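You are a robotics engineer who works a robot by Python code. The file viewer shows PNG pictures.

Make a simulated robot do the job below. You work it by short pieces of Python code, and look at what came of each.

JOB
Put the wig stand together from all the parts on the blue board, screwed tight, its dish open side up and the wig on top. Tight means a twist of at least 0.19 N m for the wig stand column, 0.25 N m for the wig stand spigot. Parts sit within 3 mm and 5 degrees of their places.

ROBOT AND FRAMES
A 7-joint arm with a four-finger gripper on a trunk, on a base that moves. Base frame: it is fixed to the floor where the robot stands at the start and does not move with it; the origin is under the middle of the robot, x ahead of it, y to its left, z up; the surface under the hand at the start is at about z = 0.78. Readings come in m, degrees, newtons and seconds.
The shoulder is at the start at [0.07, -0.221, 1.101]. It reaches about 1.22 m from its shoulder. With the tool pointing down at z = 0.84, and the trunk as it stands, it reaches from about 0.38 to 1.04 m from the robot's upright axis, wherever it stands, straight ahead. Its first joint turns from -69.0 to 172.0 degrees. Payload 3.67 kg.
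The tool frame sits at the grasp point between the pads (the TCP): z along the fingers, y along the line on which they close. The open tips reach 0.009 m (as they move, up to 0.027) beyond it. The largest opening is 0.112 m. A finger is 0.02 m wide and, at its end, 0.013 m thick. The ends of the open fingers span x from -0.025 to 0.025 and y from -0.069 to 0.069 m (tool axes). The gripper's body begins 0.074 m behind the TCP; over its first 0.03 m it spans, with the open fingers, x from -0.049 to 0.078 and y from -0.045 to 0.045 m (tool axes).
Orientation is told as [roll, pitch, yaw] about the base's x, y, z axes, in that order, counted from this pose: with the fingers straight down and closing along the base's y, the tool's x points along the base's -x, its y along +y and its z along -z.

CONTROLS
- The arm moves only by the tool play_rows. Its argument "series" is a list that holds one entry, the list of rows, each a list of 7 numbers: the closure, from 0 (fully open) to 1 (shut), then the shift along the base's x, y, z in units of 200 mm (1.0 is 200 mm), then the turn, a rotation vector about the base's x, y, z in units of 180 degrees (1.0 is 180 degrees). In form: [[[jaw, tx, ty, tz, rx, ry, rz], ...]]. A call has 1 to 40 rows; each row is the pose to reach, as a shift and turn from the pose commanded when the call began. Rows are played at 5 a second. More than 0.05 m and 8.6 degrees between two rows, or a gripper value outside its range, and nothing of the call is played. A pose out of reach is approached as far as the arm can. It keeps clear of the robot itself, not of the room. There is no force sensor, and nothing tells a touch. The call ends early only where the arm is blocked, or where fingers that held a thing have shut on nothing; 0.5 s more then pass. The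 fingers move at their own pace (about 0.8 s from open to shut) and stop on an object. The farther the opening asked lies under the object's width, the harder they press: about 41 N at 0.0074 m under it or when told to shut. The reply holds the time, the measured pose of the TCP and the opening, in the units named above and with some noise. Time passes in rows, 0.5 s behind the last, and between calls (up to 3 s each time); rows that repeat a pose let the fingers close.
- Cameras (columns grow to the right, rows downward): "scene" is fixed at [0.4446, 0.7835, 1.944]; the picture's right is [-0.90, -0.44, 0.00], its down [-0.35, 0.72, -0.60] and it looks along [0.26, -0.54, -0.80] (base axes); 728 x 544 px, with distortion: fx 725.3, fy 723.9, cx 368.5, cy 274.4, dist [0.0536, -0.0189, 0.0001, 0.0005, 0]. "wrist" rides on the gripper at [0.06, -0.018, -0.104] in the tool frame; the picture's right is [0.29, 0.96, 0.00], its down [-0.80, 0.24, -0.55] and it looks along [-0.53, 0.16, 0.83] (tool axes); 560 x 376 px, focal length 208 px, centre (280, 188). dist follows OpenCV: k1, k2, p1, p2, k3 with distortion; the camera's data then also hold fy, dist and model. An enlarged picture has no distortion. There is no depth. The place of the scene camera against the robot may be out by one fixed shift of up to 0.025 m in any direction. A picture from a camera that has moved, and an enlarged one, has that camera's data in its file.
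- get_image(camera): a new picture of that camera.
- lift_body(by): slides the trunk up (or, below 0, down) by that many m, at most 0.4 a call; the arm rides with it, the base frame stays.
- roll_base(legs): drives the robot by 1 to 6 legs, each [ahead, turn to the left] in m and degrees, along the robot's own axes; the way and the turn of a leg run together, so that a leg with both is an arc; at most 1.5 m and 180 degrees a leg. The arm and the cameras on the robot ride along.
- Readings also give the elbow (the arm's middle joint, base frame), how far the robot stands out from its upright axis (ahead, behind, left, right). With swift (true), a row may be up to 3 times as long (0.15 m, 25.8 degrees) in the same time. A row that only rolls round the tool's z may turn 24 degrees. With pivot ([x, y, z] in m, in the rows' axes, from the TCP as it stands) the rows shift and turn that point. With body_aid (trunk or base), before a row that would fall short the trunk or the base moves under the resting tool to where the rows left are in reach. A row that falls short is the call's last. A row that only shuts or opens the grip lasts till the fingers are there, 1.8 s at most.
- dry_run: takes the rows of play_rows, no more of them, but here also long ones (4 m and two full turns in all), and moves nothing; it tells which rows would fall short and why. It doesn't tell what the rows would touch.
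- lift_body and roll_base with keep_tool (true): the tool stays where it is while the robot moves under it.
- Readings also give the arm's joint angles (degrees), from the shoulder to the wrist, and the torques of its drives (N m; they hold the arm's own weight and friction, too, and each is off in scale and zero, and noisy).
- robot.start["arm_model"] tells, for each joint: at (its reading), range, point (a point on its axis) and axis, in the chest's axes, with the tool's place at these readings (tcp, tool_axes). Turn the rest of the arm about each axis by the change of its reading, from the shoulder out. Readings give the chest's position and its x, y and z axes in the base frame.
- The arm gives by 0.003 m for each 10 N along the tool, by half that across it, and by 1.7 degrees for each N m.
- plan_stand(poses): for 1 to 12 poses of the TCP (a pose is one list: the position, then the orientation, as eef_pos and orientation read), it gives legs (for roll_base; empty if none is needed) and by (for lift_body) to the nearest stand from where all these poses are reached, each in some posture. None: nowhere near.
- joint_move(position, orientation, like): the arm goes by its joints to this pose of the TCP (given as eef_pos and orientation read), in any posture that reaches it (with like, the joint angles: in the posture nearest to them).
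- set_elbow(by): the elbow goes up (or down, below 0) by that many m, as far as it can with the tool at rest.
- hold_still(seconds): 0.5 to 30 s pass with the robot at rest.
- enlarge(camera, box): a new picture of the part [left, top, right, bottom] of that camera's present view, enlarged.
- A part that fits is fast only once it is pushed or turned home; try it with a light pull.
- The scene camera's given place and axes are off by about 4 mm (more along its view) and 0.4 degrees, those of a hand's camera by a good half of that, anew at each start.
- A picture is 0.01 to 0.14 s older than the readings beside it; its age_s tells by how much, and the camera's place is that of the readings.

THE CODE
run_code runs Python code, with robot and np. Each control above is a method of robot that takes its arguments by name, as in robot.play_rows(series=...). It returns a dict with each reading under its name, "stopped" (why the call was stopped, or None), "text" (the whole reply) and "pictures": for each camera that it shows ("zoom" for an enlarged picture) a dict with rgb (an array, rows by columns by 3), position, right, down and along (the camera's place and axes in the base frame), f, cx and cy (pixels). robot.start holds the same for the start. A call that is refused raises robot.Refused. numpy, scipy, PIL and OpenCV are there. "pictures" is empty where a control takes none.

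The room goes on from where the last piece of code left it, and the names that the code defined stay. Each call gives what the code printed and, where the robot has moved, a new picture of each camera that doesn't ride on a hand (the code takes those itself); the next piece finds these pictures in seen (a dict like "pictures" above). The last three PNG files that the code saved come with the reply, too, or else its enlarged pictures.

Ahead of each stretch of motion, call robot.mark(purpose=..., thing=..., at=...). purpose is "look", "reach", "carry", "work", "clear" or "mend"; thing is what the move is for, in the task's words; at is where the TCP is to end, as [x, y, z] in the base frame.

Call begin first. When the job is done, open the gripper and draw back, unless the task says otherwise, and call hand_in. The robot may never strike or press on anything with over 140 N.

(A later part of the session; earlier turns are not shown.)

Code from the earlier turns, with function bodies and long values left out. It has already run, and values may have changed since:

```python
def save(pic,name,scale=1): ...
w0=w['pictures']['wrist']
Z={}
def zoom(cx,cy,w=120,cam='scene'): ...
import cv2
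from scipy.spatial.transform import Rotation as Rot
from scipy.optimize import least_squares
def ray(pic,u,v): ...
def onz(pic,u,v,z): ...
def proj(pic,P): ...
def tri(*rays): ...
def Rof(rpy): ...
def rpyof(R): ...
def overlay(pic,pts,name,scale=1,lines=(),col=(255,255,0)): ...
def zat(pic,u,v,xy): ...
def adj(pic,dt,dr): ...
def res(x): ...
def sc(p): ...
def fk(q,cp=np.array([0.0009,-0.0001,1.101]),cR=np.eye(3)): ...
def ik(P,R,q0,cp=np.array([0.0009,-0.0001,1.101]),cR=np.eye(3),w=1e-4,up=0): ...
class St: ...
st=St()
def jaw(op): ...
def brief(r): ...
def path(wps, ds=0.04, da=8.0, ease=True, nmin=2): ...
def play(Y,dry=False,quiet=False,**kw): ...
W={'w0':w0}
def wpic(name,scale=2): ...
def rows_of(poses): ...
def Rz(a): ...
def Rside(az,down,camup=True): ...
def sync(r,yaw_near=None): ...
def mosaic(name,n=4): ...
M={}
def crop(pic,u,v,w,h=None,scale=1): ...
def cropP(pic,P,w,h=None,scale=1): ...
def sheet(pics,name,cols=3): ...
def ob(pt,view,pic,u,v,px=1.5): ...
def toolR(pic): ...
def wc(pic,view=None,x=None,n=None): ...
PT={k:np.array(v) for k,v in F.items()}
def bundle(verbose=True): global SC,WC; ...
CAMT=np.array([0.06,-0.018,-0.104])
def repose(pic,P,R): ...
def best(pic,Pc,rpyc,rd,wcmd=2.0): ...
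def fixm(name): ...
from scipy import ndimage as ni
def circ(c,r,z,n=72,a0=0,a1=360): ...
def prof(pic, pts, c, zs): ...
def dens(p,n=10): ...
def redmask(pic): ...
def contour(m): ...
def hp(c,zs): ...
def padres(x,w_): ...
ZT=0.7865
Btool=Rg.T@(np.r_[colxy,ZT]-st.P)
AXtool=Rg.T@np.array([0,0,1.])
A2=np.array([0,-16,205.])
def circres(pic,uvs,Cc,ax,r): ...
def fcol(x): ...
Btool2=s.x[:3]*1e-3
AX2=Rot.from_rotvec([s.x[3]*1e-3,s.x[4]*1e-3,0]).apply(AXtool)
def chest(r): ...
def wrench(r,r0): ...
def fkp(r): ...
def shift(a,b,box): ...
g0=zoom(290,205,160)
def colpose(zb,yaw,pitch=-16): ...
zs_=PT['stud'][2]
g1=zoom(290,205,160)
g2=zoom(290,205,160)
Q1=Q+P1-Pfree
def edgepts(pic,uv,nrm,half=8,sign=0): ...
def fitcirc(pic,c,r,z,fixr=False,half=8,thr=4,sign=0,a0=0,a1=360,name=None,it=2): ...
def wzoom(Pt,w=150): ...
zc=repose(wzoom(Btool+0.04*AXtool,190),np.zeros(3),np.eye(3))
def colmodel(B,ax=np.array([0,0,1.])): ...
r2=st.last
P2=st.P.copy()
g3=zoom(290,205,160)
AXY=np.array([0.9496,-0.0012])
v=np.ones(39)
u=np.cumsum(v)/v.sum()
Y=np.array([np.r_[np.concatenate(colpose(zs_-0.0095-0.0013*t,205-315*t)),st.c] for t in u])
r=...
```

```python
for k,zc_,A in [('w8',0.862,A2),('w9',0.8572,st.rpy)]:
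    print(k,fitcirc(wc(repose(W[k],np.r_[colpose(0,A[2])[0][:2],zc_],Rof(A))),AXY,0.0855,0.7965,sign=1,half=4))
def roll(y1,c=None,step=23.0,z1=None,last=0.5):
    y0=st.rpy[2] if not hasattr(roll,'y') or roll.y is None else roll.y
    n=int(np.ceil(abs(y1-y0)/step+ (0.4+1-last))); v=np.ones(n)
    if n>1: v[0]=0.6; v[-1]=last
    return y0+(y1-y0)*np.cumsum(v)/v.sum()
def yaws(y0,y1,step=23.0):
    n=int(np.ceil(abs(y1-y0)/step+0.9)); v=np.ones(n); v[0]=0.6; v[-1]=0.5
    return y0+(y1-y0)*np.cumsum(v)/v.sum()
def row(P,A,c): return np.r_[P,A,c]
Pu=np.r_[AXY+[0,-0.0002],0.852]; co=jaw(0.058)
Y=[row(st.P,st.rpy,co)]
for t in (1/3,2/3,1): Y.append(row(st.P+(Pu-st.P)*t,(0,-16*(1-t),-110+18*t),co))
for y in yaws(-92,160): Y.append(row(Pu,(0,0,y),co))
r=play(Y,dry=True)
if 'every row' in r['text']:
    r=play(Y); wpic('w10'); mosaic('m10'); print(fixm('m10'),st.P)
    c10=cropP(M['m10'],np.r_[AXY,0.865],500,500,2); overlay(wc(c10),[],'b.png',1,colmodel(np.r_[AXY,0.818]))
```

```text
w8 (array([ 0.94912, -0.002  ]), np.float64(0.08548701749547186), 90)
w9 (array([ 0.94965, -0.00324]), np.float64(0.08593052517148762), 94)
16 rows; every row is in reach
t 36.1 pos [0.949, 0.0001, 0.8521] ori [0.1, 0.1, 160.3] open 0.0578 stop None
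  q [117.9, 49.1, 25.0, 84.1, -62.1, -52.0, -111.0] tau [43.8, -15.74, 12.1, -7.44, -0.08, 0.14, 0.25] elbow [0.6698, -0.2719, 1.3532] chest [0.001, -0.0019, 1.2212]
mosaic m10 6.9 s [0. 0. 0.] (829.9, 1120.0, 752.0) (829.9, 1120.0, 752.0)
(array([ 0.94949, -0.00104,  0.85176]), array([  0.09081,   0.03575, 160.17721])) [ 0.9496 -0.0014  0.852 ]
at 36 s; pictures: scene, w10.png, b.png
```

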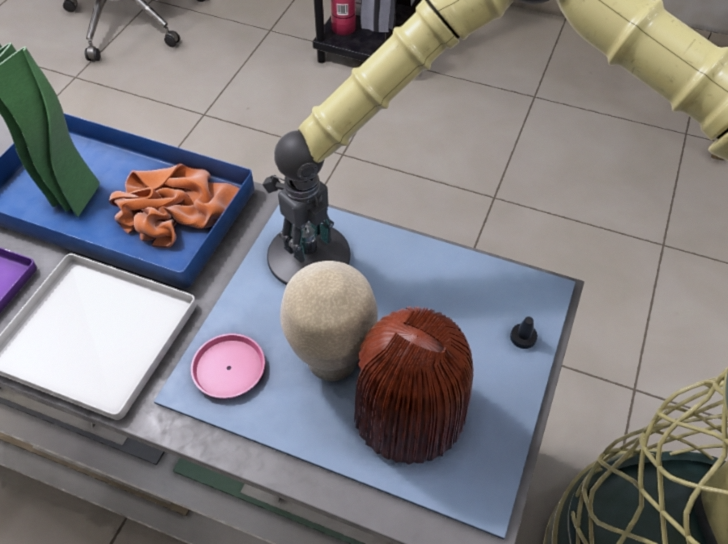

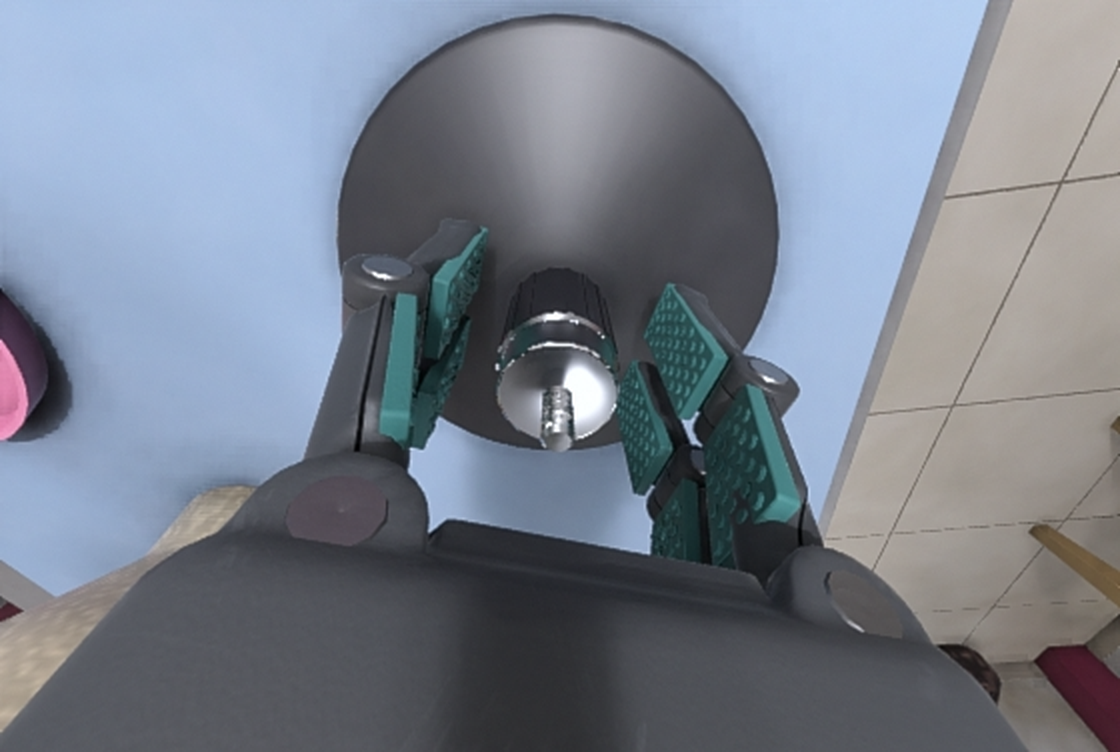

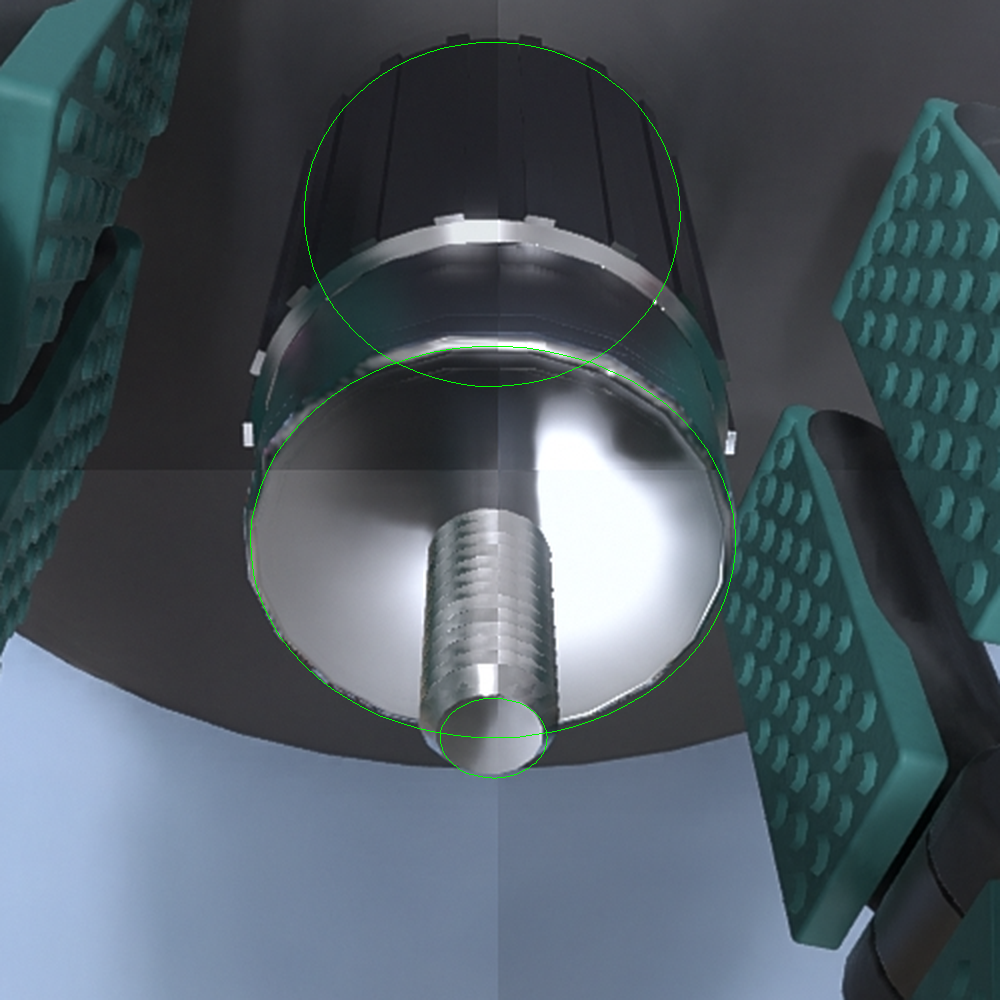

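```python
cg=jaw(0.025); co=jaw(0.050)
def stroke(z,y0,y1,cg,co,press=0.003,step=23.0,back=True,dry=False,release=False):
    Y=[]; P=np.r_[AXY,z]
    if release:
        Y.append(row(st.P,st.rpy,co)); Y.append(row(P,st.rpy+[0,0,8],co)); ys=st.rpy[2]+8
    else: ys=st.rpy[2]; P=st.P.copy()
    if abs(y0-ys)>1:
        for y in yaws(ys,y0): Y.append(row(P,(0,0,y),co))
    Y.append(row(P,(0,0,y0),cg)); P2=P-[0,0,press]; Y.append(row(P2,(0,0,y0-4),cg))
    for y in yaws(y0-4,y1,step): Y.append(row(P2,(0,0,y),cg))
    return np.array(Y)
AXY=st.P[:2].copy()
Y=stroke(0.852,210,-135,cg,st.c)
r=play(Y,dry=True)
if 'every row' in r['text']:
    r=play(Y); print(st.P,fkp(r)); wpic('w11'); print(W['w11']['position']-st.R@CAMT)
    g5=zoom(306,245,122); save(g5,'a.png'); print(fitcirc(sc(g5),PT['stud'],0.0835,0.7965,sign=1,a0=180,a1=380))
```

```text
22 rows; every row is in reach
t 41.5 pos [0.95, -0.0002, 0.8495] ori [0.1, 0.3, -135.5] open 0.0322 stop None
  q [118.3, 11.2, -23.5, 84.1, 26.0, -37.4, 127.8] tau [48.73, -7.95, -4.3, -10.34, 0.23, -0.2, 0.07] elbow [0.6275, 0.0252, 1.4336] chest [-0.0, -0.0009, 1.2219]
[ 0.9496 -0.0014  0.849 ] [ 0.94901 -0.00076  0.85153]
[ 0.9494  -0.00135  0.8504 ]
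(array([ 0.95069, -0.00212]), np.float64(0.08456870910264137), 123)
at 41 s; pictures: scene, w11.png, a.png
```

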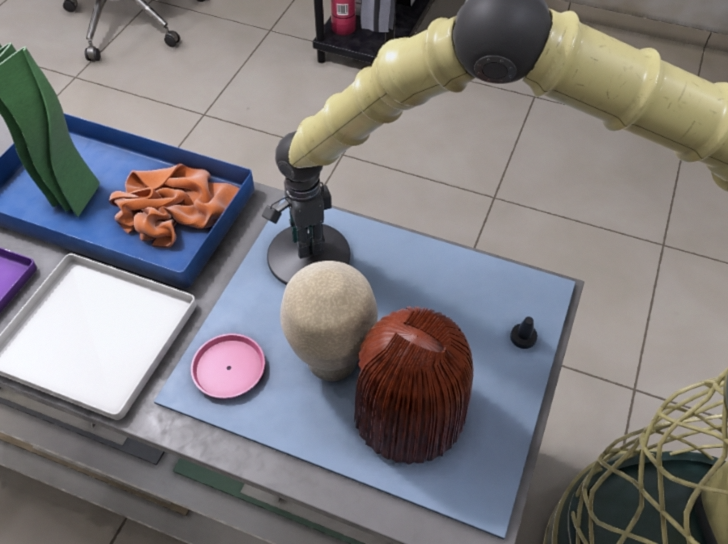

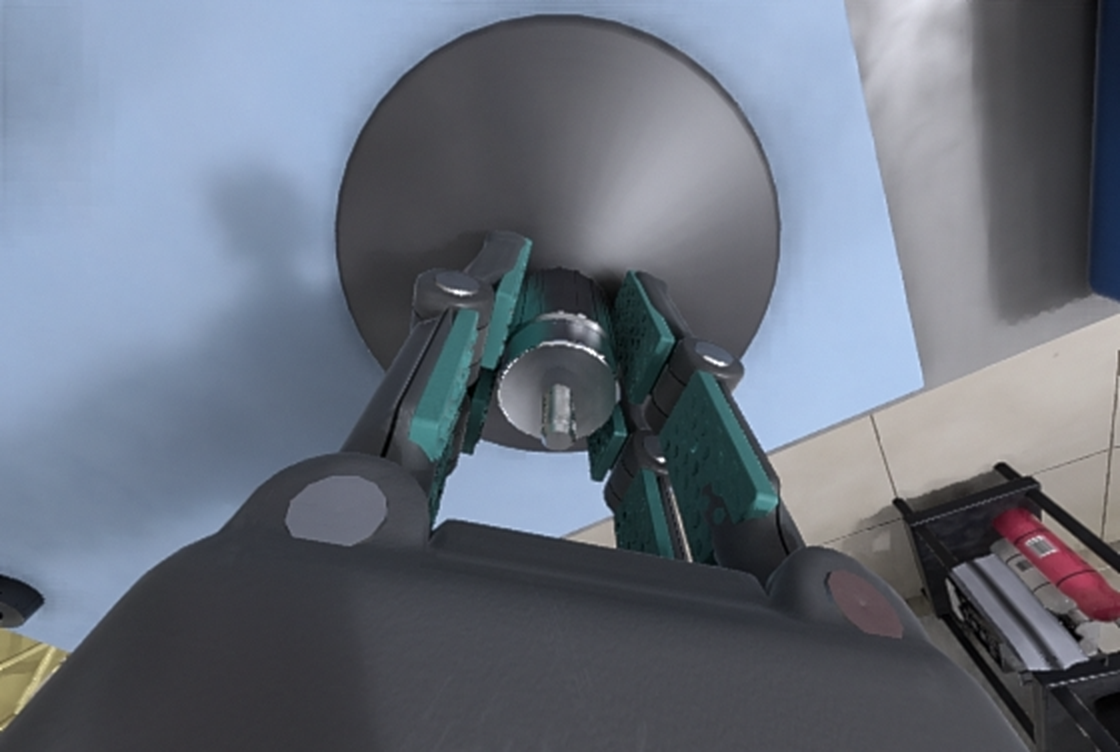

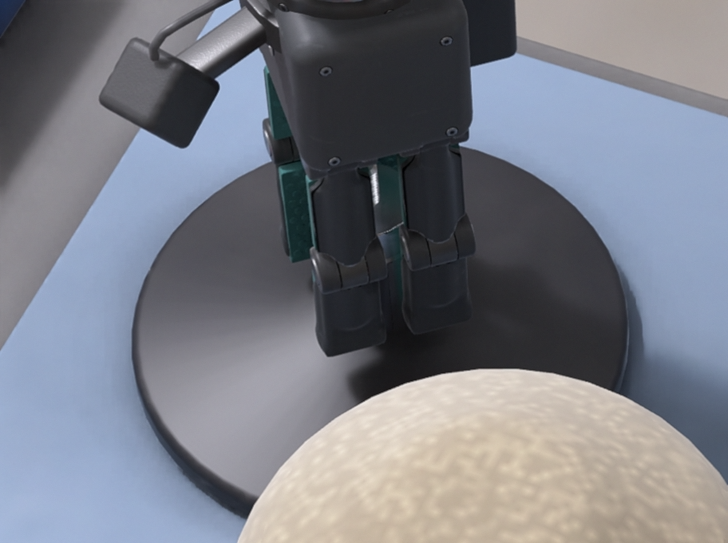

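```python
def avgzoom(cx,cy,w,n=4,cam='scene'):
    ps=[zoom(cx,cy,w,cam) for _ in range(n)]; q=dict(ps[0]); q['rgb']=np.mean([p['rgb'] for p in ps],0).round().astype(np.uint8); return q
def unwrap(pic,c=(0.9505,-0.002),r0=0.03,r1=0.083,zf=lambda r:0.813-(r-0.015)/0.07*0.0165):
    a=np.radians(np.arange(0,360,0.5)); rr=np.linspace(r0,r1,100); A,Rr=np.meshgrid(a,rr)
    P=np.stack([c[0]+Rr*np.cos(A),c[1]+Rr*np.sin(A),zf(Rr)],-1).reshape(-1,3); uv=proj(pic,P)-0.5
    g=ni.gaussian_filter(np.log(pic['rgb'].astype(float).mean(-1)+5),1.5)
    U=ni.map_coordinates(g,[uv[:,1],uv[:,0]],order=1).reshape(A.shape)
    return U
def hpv(U): 
    H=ni.gaussian_filter(U,2); H=H-ni.median_filter(H,(41,5)); return np.clip(128+H*2500,0,255).astype(np.uint8)
g5=avgzoom(306,245,122)
UU=[unwrap(sc(Z['base'])),unwrap(sc(g0)),unwrap(sc(g5)),unwrap(wc(W['w10']),AXY),unwrap(wc(W['w11']),AXY)]
save(np.concatenate([hpv(u) for u in UU]),'a.png',1.6)
```

```text
at 41 s; pictures: a.png
```

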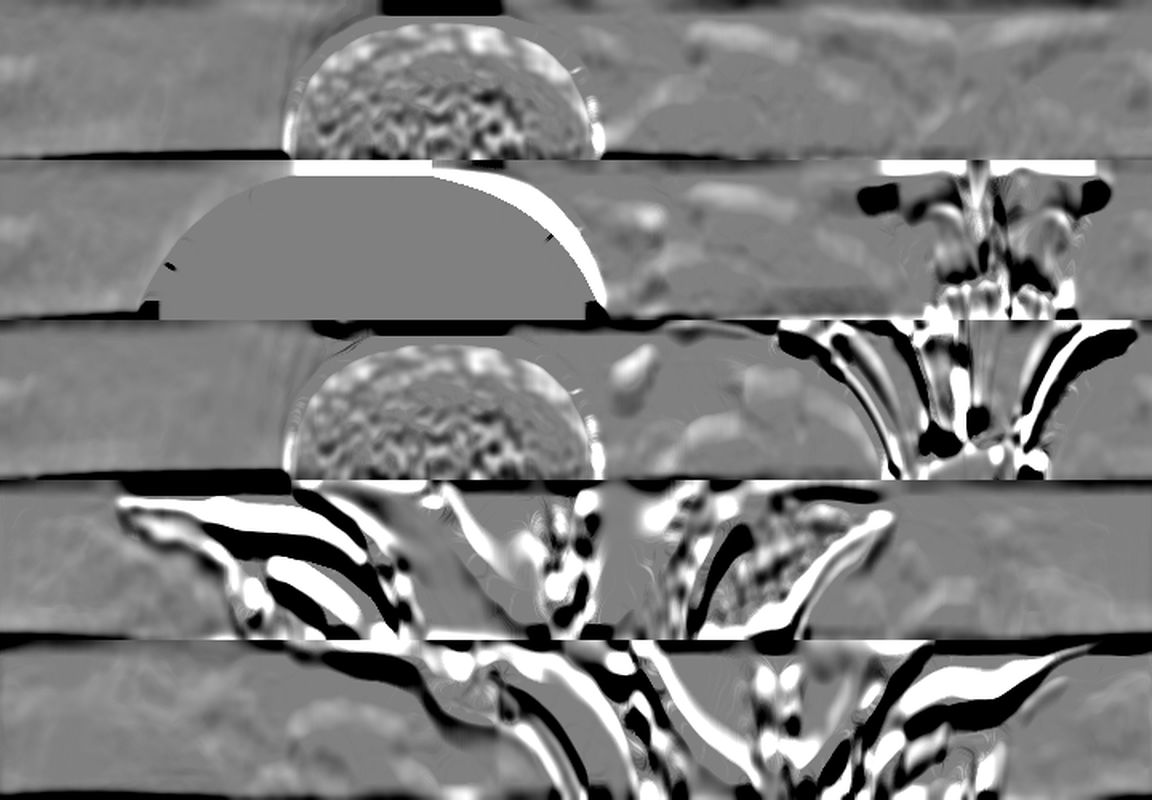

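```python
def zest(r,wp): return np.array([r['eef_pos'][2],fkp(r)[2]-0.0005,(wp['position']-st.R@CAMT)[2]])
Y=stroke(0.8505,212,-165,cg,co,release=True)
r=play(Y,dry=True)
if 'every row' in r['text']:
    r=play(Y); wpic('w12',0); print(st.P,zest(r,W['w12']))
    g6=avgzoom(306,245,122); print(fitcirc(sc(g6),PT['stud'],0.0835,0.7965,sign=1,a0=180,a1=380))
    UU=[unwrap(sc(Z['base'])),unwrap(sc(g5)),unwrap(sc(g6)),unwrap(wc(W['w11']),AXY),unwrap(wc(W['w12']),AXY)]
    save(np.concatenate([hpv(u) for u in UU]),'a.png',1.6)
```

```text
38 rows; every row is in reach
t 50.3 pos [0.95, -0.0009, 0.849] ori [-0.1, 0.3, -165.3] open 0.0323 stop None
  q [116.5, 7.6, -27.9, 84.1, 35.3, -39.6, 151.6] tau [49.11, -7.58, -7.19, -8.97, -0.23, -0.49, 0.13] elbow [0.6223, 0.0522, 1.422] chest [-0.0001, -0.0008, 1.2201]
[ 0.9496 -0.0014  0.8475] [0.849   0.84804 0.8489 ]
(array([ 0.95058, -0.00197]), np.float64(0.08460467263313316), 120)
at 50 s; pictures: scene, a.png
```

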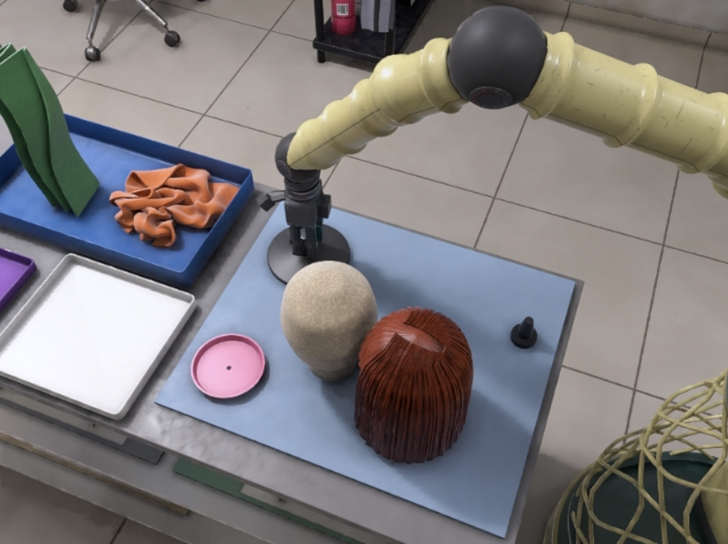

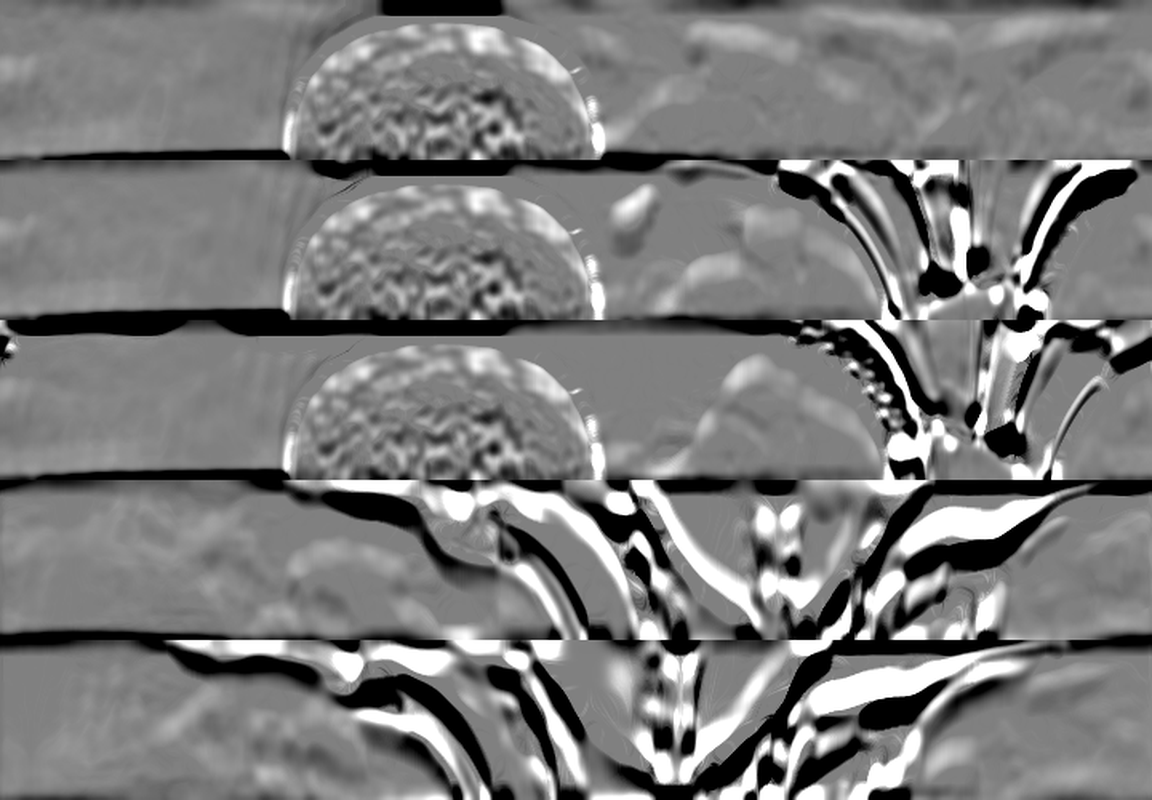

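```python
Y=stroke(0.8487,212,20,cg,co,release=True,step=16,press=0.0035)
r=play(Y,dry=True)
if 'every row' in r['text']:
    r=play(Y); wpic('w13',0); print(st.P,zest(r,W['w13']))
    g7=avgzoom(306,245,122); print(fitcirc(sc(g7),PT['stud'],0.0835,0.7965,sign=1,a0=180,a1=380)); save(g7,'b.png',1.5)
    UU=[unwrap(sc(Z['base'])),unwrap(sc(g6)),unwrap(sc(g7))]
    save(np.concatenate([hpv(u) for u in UU]),'a.png',1.6)
```

```text
34 rows; every row is in reach
t 58.6 pos [0.9498, -0.0008, 0.8479] ori [0.2, -0.1, 20.2] open 0.0317 stop None
  q [122.4, 34.8, 4.0, 83.7, -34.3, -39.7, 13.7] tau [42.08, -14.21, 4.77, -8.01, -0.04, 0.13, 0.25] elbow [0.6653, -0.1687, 1.4186] chest [0.0003, -0.0007, 1.2199]
[ 0.9496 -0.0014  0.8452] [0.8479  0.84781 0.8475 ]
(array([ 0.9505 , -0.00185]), np.float64(0.08463518513652432), 124)
at 59 s; pictures: scene, b.png, a.png
```

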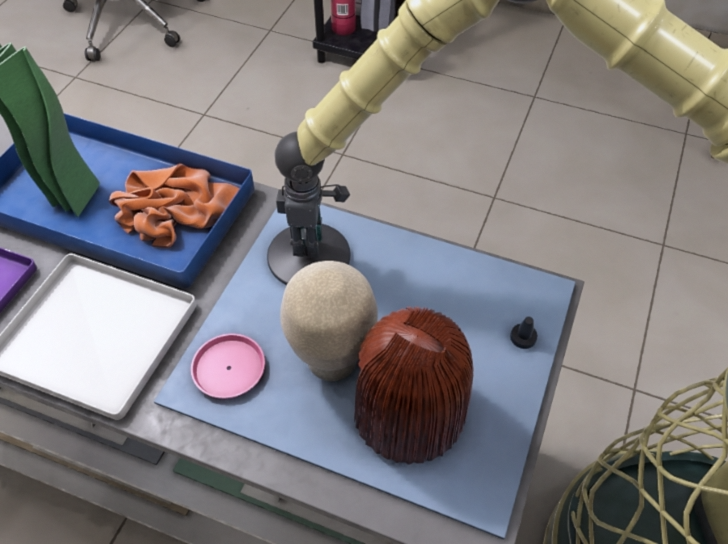

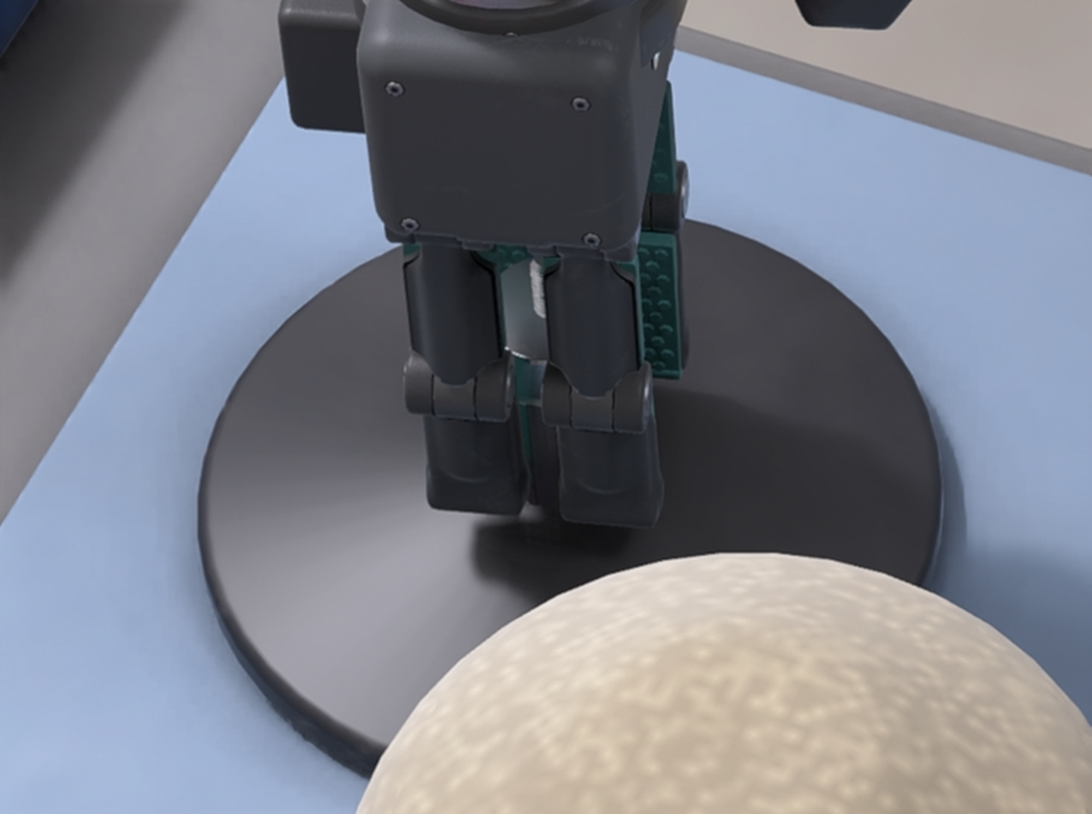

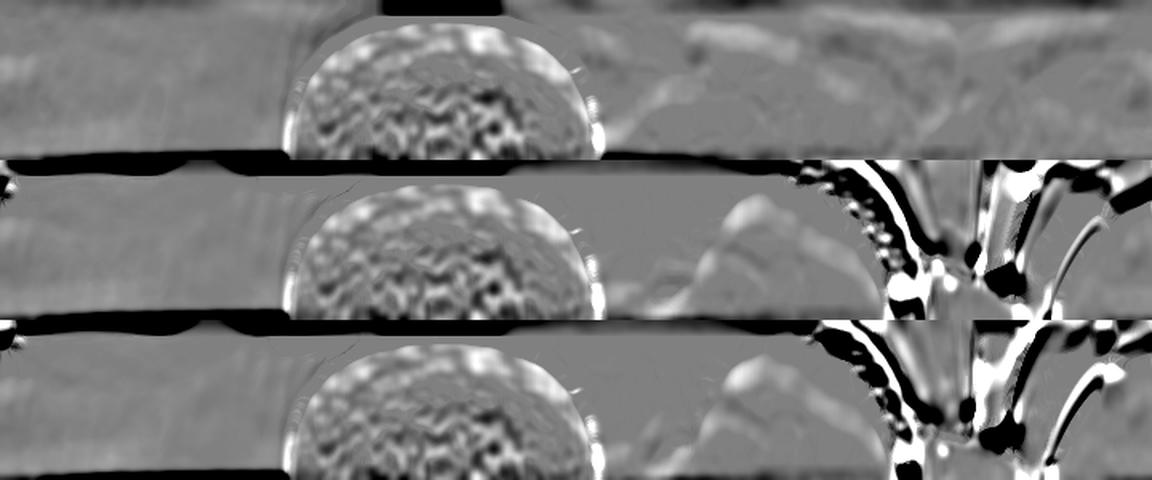

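```python
def turn(y1,dz=0.0,step=8.0):
    ys=yaws(st.rpy[2],y1,step); n=len(ys)
    return np.array([row(st.P+[0,0,dz*min(1,(i+1)/3)],(0,0,y),st.c) for i,y in enumerate(ys)])
def basecheck(ref):
    g=avgzoom(306,245,122); print(fitcirc(sc(g),PT['stud'],0.0835,0.7965,sign=1,a0=180,a1=380))
    UU=[np.roll(unwrap(sc(p)),200,1) for p in (Z['base'],ref,g)]
    save(np.concatenate([hpv(u) for u in UU]),'a.png',1.6); return g
r=play(turn(-70,-0.002)); wpic('w14',0); print(st.P,zest(r,W['w14']))
if r['joint torques'][6]<0.36:
    r=play(turn(-160)); wpic('w14',0); print(st.P,zest(r,W['w14']))
g8=basecheck(g7)
```

```text
t 61.5 pos [0.9502, -0.0003, 0.8486] ori [0.2, 0.0, -70.1] open 0.0317 stop None
  q [121.3, 21.3, -11.8, 83.8, -1.0, -35.0, 81.4] tau [42.88, -12.41, 2.46, -8.9, 0.59, 0.34, 0.19] elbow [0.6495, -0.0574, 1.4417] chest [0.0012, 0.0, 1.2212]
[ 0.9496 -0.0014  0.8432] [0.8486  0.84808 0.8464 ]
t 64.4 pos [0.9484, -0.0, 0.848] ori [0.1, 0.1, -160.1] open 0.0317 stop None
  q [116.8, 8.9, -26.3, 83.8, 31.9, -38.8, 148.8] tau [47.41, -6.12, -7.29, -9.74, 0.06, 0.73, 0.21] elbow [0.6249, 0.0453, 1.4208] chest [-0.0003, -0.001, 1.2229]
[ 0.9496 -0.0014  0.8432] [0.848   0.84869 0.8466 ]
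(array([ 0.95056, -0.00184]), np.float64(0.0845930413835527), 120)
at 64 s; pictures: scene, a.png
```

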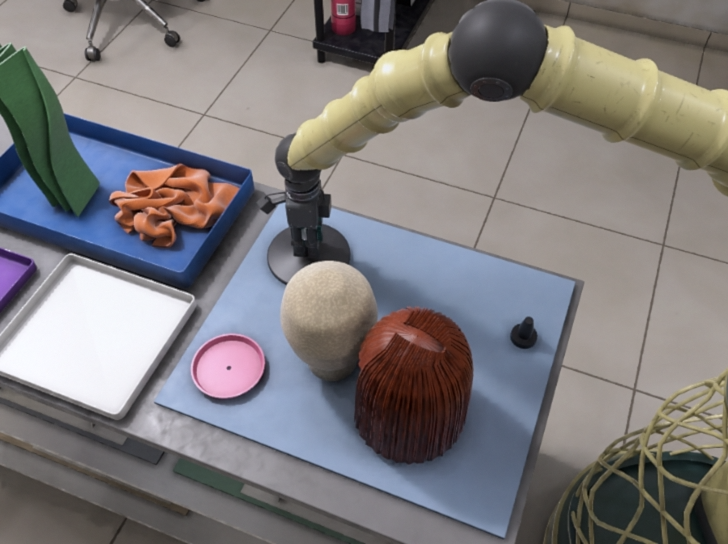

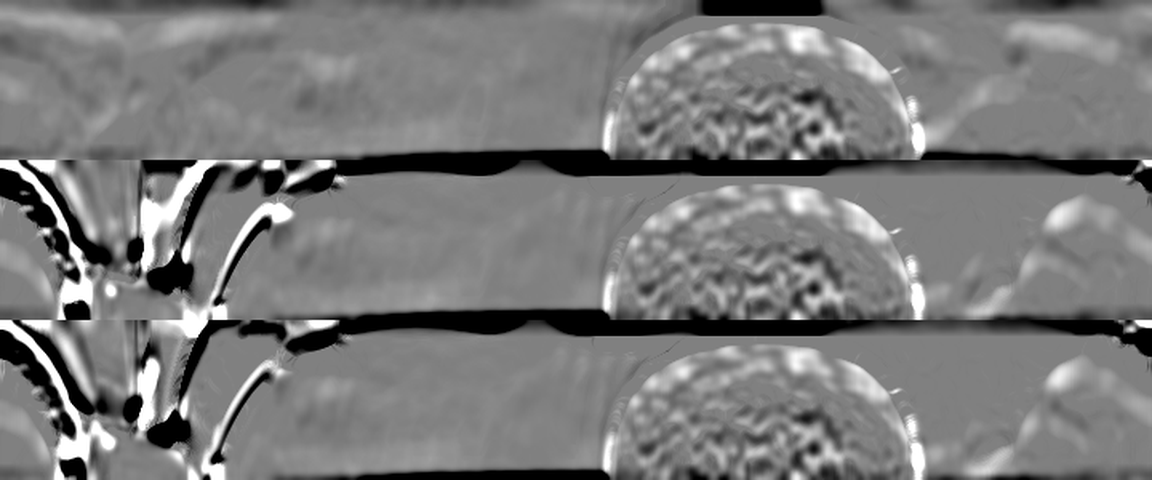

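```python
Q=np.array([0.94,0.03,0.85]); print('px per mm down',proj(sc(g8),Q-[0,0,0.001])-proj(sc(g8),Q))
print(shift(g7,g8,(260,170,440,360)),shift(g6,g8,(260,170,440,360)))
for k,y in [('w10',160),('w11',-135),('w12',-165),('w13',20),('w14',-160)]:
    c_,r_,n_=fitcirc(wc(repose(W[k],np.r_[AXY,0.85],toolR(W[k]))),AXY,0.0855,0.7965,sign=1,half=4); print(k,c_,r_,n_,'z',0.85-(r_/0.0857-1)*0.156)
sheet([crop(W[k],280,180,110,130,4) for k in ['w12','w13','w14']],'s.png')
```

```text
px per mm down [0.20487 1.89068]
(array([2.35174, 2.09641], dtype=float32), 0.9582443237304688) (array([6.82463, 6.05207], dtype=float32), 0.9412133097648621)
w10 [ 0.94939 -0.00151] 0.08494785992458477 115 z 0.8513691231244431
w11 [ 0.94928 -0.00219] 0.08567712327347639 133 z 0.8500416425827034
w12 [ 0.94835 -0.00218] 0.08651380194524276 137 z 0.8485186335652524
w13 [ 0.95048 -0.00043] 0.08673038626151072 134 z 0.8481243844014508
w14 [ 0.94851 -0.00268] 0.08725939716705626 135 z 0.8471614240599676
at 64 s; pictures: s.png
```

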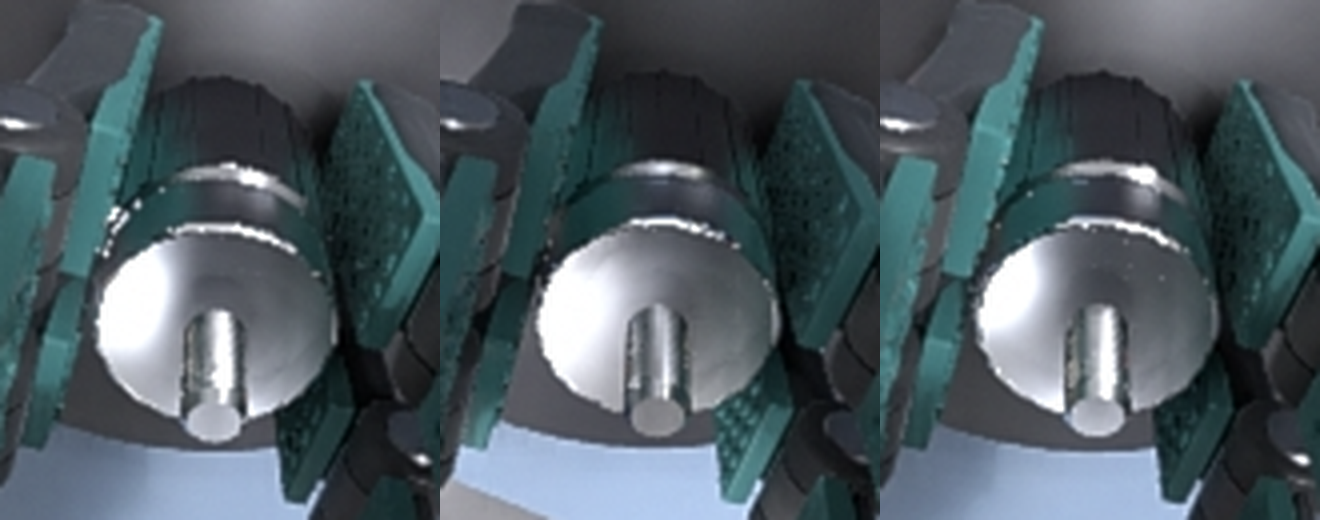

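```python
Y=stroke(0.8472,70,10,cg,co,release=True,step=10,press=0.005)
r=play(Y); wpic('w15',0); print(st.P,zest(r,W['w15']))
g9=basecheck(g8)
```

```text
t 70.1 pos [0.9492, -0.0003, 0.8472] ori [0.1, -0.3, 11.2] open 0.0322 stop None
  q [122.4, 33.3, 2.1, 83.9, -31.4, -38.3, 20.8] tau [42.61, -12.47, 4.24, -7.6, 0.57, 0.05, 0.83] elbow [0.659, -0.157, 1.4246] chest [-0.0004, -0.0002, 1.2199]
[ 0.9496 -0.0014  0.8422] [0.8472  0.84541 0.845  ]
(array([ 0.95052, -0.00174]), np.float64(0.08465186914630651), 119)
at 70 s; pictures: scene, a.png
```

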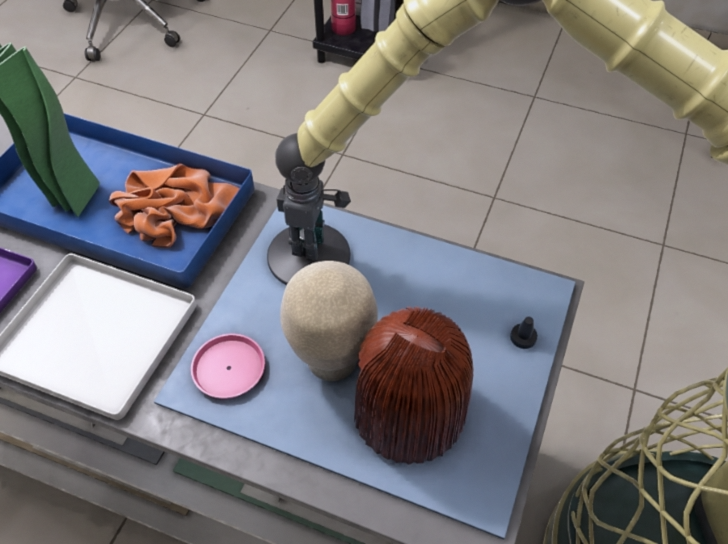

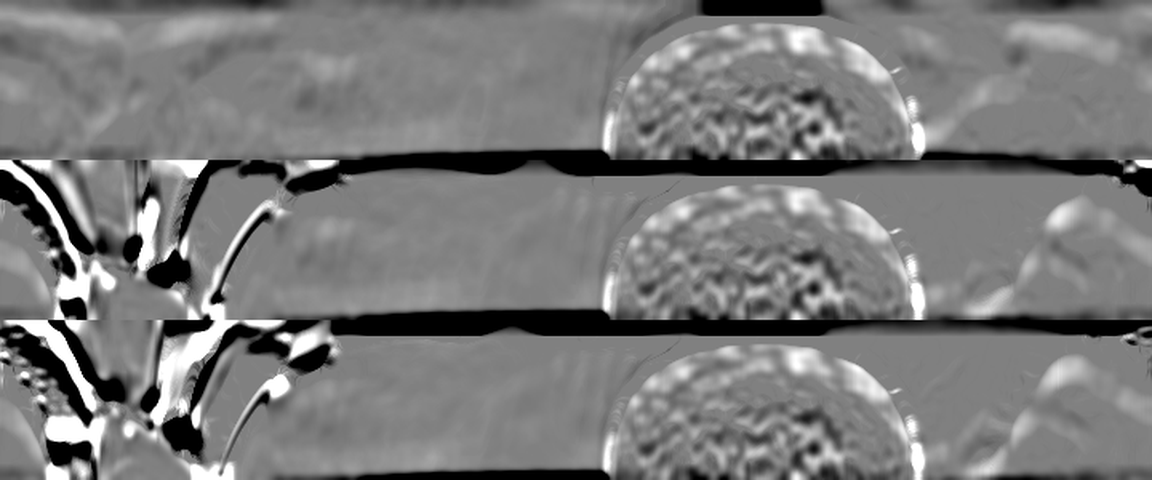

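```python
Z['dish2']=zoom(229,366,120); print(shift(Z['dish'],Z['dish2'],(120,70,590,480)))
D=sc(Z['dish2'])
hole=onz(D,362.5,286,ZT+0.003); print('hole',hole)
outer=[(133,285),(147,220),(200,143),(290,90),(380,77),(470,97),(545,160),(578,245),(565,325),(510,402),(420,455),(330,466),(230,443),(160,375)]
inner=[(143,285),(156,225),(206,150),(293,98),(380,86),(467,105),(537,165),(568,247),(556,322),(504,395),(417,446),(330,457),(235,435),(168,370)]
floor=[(167,310),(180,245),(228,175),(305,130),(385,120),(465,140),(530,195),(556,265),(185,380),(230,428)]
def cf(pic,uvs,z):
    Q=np.array([onz(pic,*p,z)[:2] for p in uvs]); s=least_squares(lambda x:(np.linalg.norm(Q-x[:2],axis=1)-x[2])*1e3,np.r_[Q.mean(0),0.05]); return s.x,np.abs(s.fun).max().round(2)
print('floor',cf(D,floor,ZT+0.003))
for h in [0.016,0.018,0.02,0.022]: print(h,cf(D,outer,ZT+h),cf(D,inner,ZT+h))
print('hole r',cf(D,[(347,288),(362,273),(378,284),(362,299.5)],ZT+0.003))
def dishmodel(c,z0): return [circ(c,0.0635,z0+0.019),circ(c,0.061,z0+0.019),circ(c,0.056,z0+0.003),circ(c,0.058,z0),circ(c,0.0045,z0+0.003)]
overlay(D,[],'a.png',1.5,dishmodel(hole,ZT))
overlay(wc(crop(M['m4'],2060,550,360,500,2),'m4'),[],'b.png',1,dishmodel(hole,ZT))
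overlay(wc(crop(M['m10'],100,730,200,400,2.5)),[],'c.png',1,dishmodel(hole,ZT))
```

```text
(array([0.05472, 0.17737], dtype=float32), 0.9997103214263916)
hole [0.95658 0.29021 0.7895 ]
floor (array([0.9575 , 0.29018, 0.05791]), np.float64(0.82))
0.016 (array([0.95619, 0.29065, 0.06615]), np.float64(1.66)) (array([0.95611, 0.29073, 0.06316]), np.float64(1.5))
0.018 (array([0.95531, 0.29147, 0.06604]), np.float64(1.66)) (array([0.95523, 0.29155, 0.06305]), np.float64(1.5))
0.02 (array([0.95443, 0.29229, 0.06592]), np.float64(1.65)) (array([0.95435, 0.29237, 0.06294]), np.float64(1.5))
0.022 (array([0.95356, 0.29311, 0.06581]), np.float64(1.65)) (array([0.95348, 0.29319, 0.06283]), np.float64(1.49))
hole r (array([0.95655, 0.29025, 0.00459]), np.float64(0.04))
at 70 s; pictures: a.png, b.png, c.png
```

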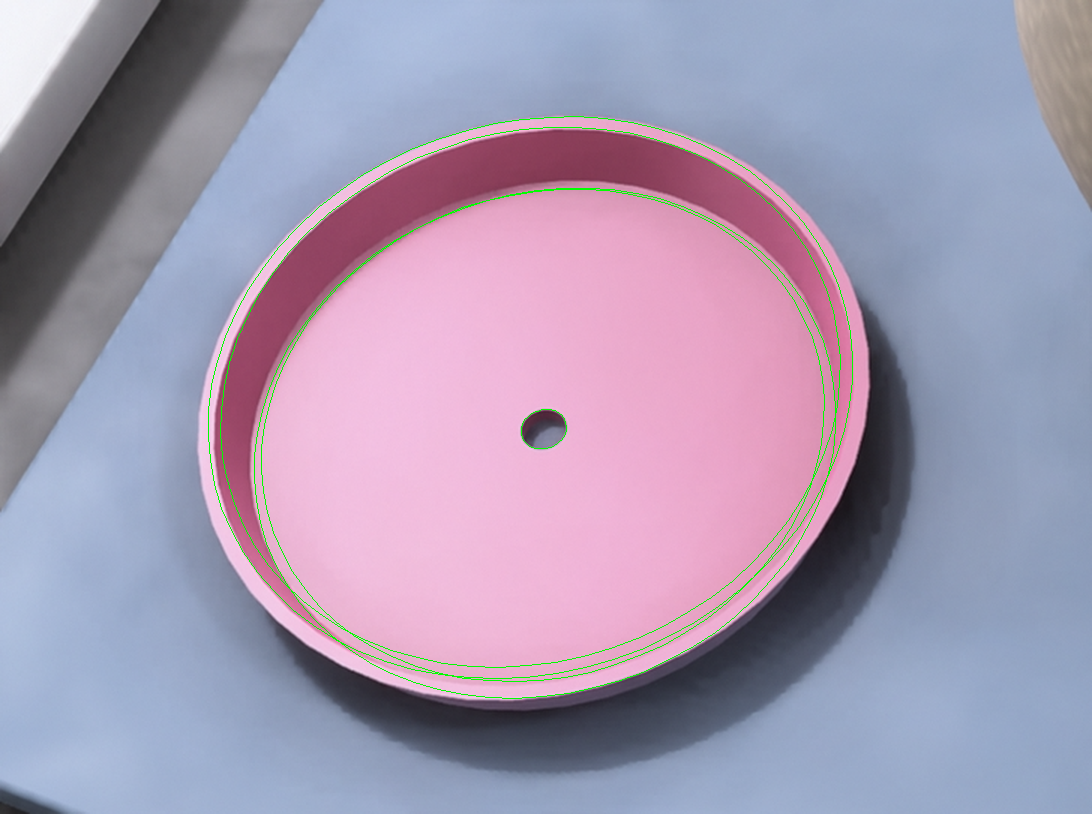

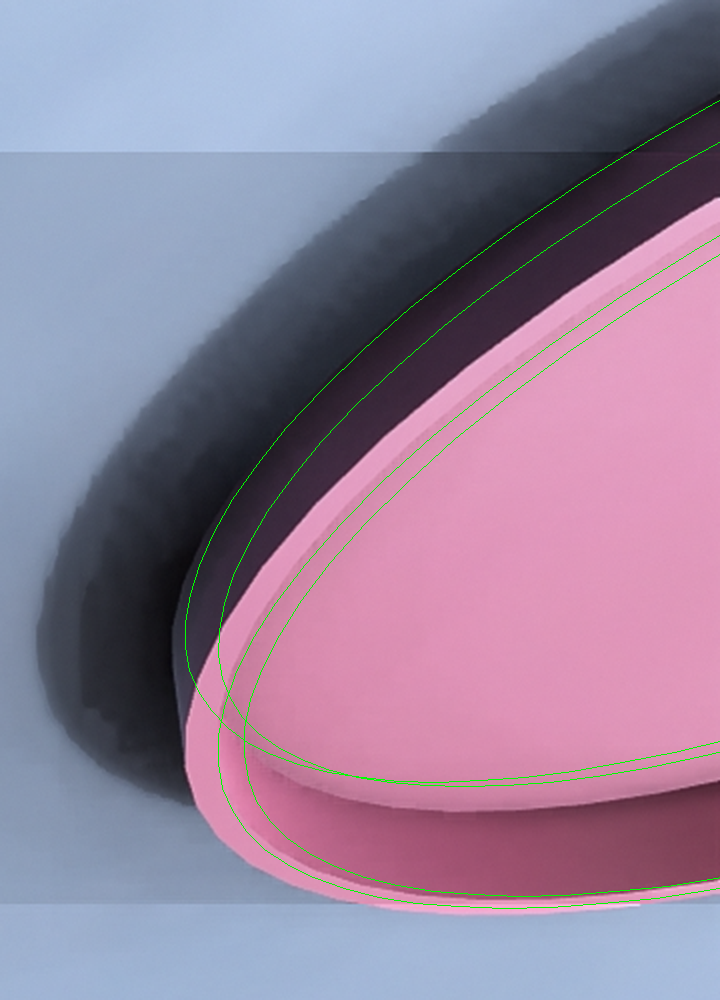

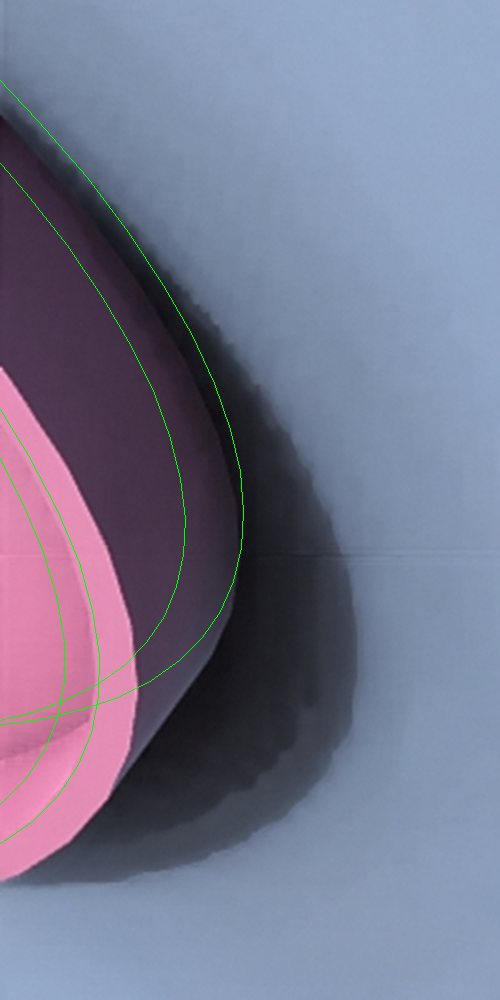

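```python
dc=np.array([0.9565,0.2905]); phi=280; A_d=np.array([-18.,0,phi-90]); Rd=Rof(A_d)
def dishgrasp(dc):
    er=np.array([np.cos(np.radians(phi)),np.sin(np.radians(phi)),0])
    return np.r_[dc,ZT+0.009]+0.058*er-0.027*Rd[:,2]
Pd=dishgrasp(dc)
robot.mark(purpose='clear',thing='wig stand column',at=[0.951,0.002,0.93])
Y0=np.array([row(st.P+[0,0,0.003],st.rpy+[0,0,1],jaw(0.055))])
sv=(st.P.copy(),st.rpy.copy(),st.c); st.P,st.rpy,st.c=Y0[0,:3],Y0[0,3:6],Y0[0,6]
Y=path([((0.9496,-0.0014,0.925),(0,0,35),jaw(0.055)),((0.975,0.11,0.985),(-8,0,115),jaw(0.04)),(Pd-0.115*Rd[:,2],(-17,0,180),jaw(0.03)),(Pd-0.06*Rd[:,2],A_d,jaw(0.028))])
st.P,st.rpy,st.c=sv; Y=np.r_[Y0,Y]
r=play(Y,dry=True)
if 'every row' in r['text']:
    play(Y[:1]); robot.mark(purpose='reach',thing='wig stand dish',at=Pd.round(4).tolist())
    r=play(Y[1:]); wpic('w16'); mosaic('m16'); print(fixm('m16'),st.P)
    c16=cropP(M['m16'],np.r_[dc,ZT+0.003],120,120,5); overlay(wc(c16),[np.r_[dc,ZT+0.003]],'c.png')
```

```text
26 rows; every row is in reach
t 70.8 pos [0.9491, -0.0004, 0.8474] ori [0.0, 0.2, 10.9] open 0.0549 stop None
  q [122.3, 33.2, 2.1, 83.7, -31.1, -39.0, 21.0] tau [46.11, -14.87, 5.29, -10.67, -0.08, -0.07, 0.22] elbow [0.659, -0.157, 1.4246] chest [-0.0001, -0.0003, 1.2199]
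t 76.3 pos [0.9704, 0.2083, 0.8784] ori [-17.8, -0.2, -169.8] open 0.0292 stop None
  q [103.1, 42.7, 48.9, 70.7, -52.1, -52.6, -144.8] tau [51.78, -5.64, 14.39, -6.23, 0.15, 0.45, 0.19] elbow [0.6977, -0.1914, 1.2883] chest [0.0009, -0.0015, 1.2214]
mosaic m16 7.6 s [0. 0. 0.] (829.9, 1120.0, 752.0) (829.9, 1120.0, 752.0)
(array([0.97136, 0.20734, 0.8781 ]), array([ -17.85069,   -0.18251, -169.88524])) [0.97124 0.20691 0.87824]
at 76 s; pictures: scene, w16.png, c.png
```

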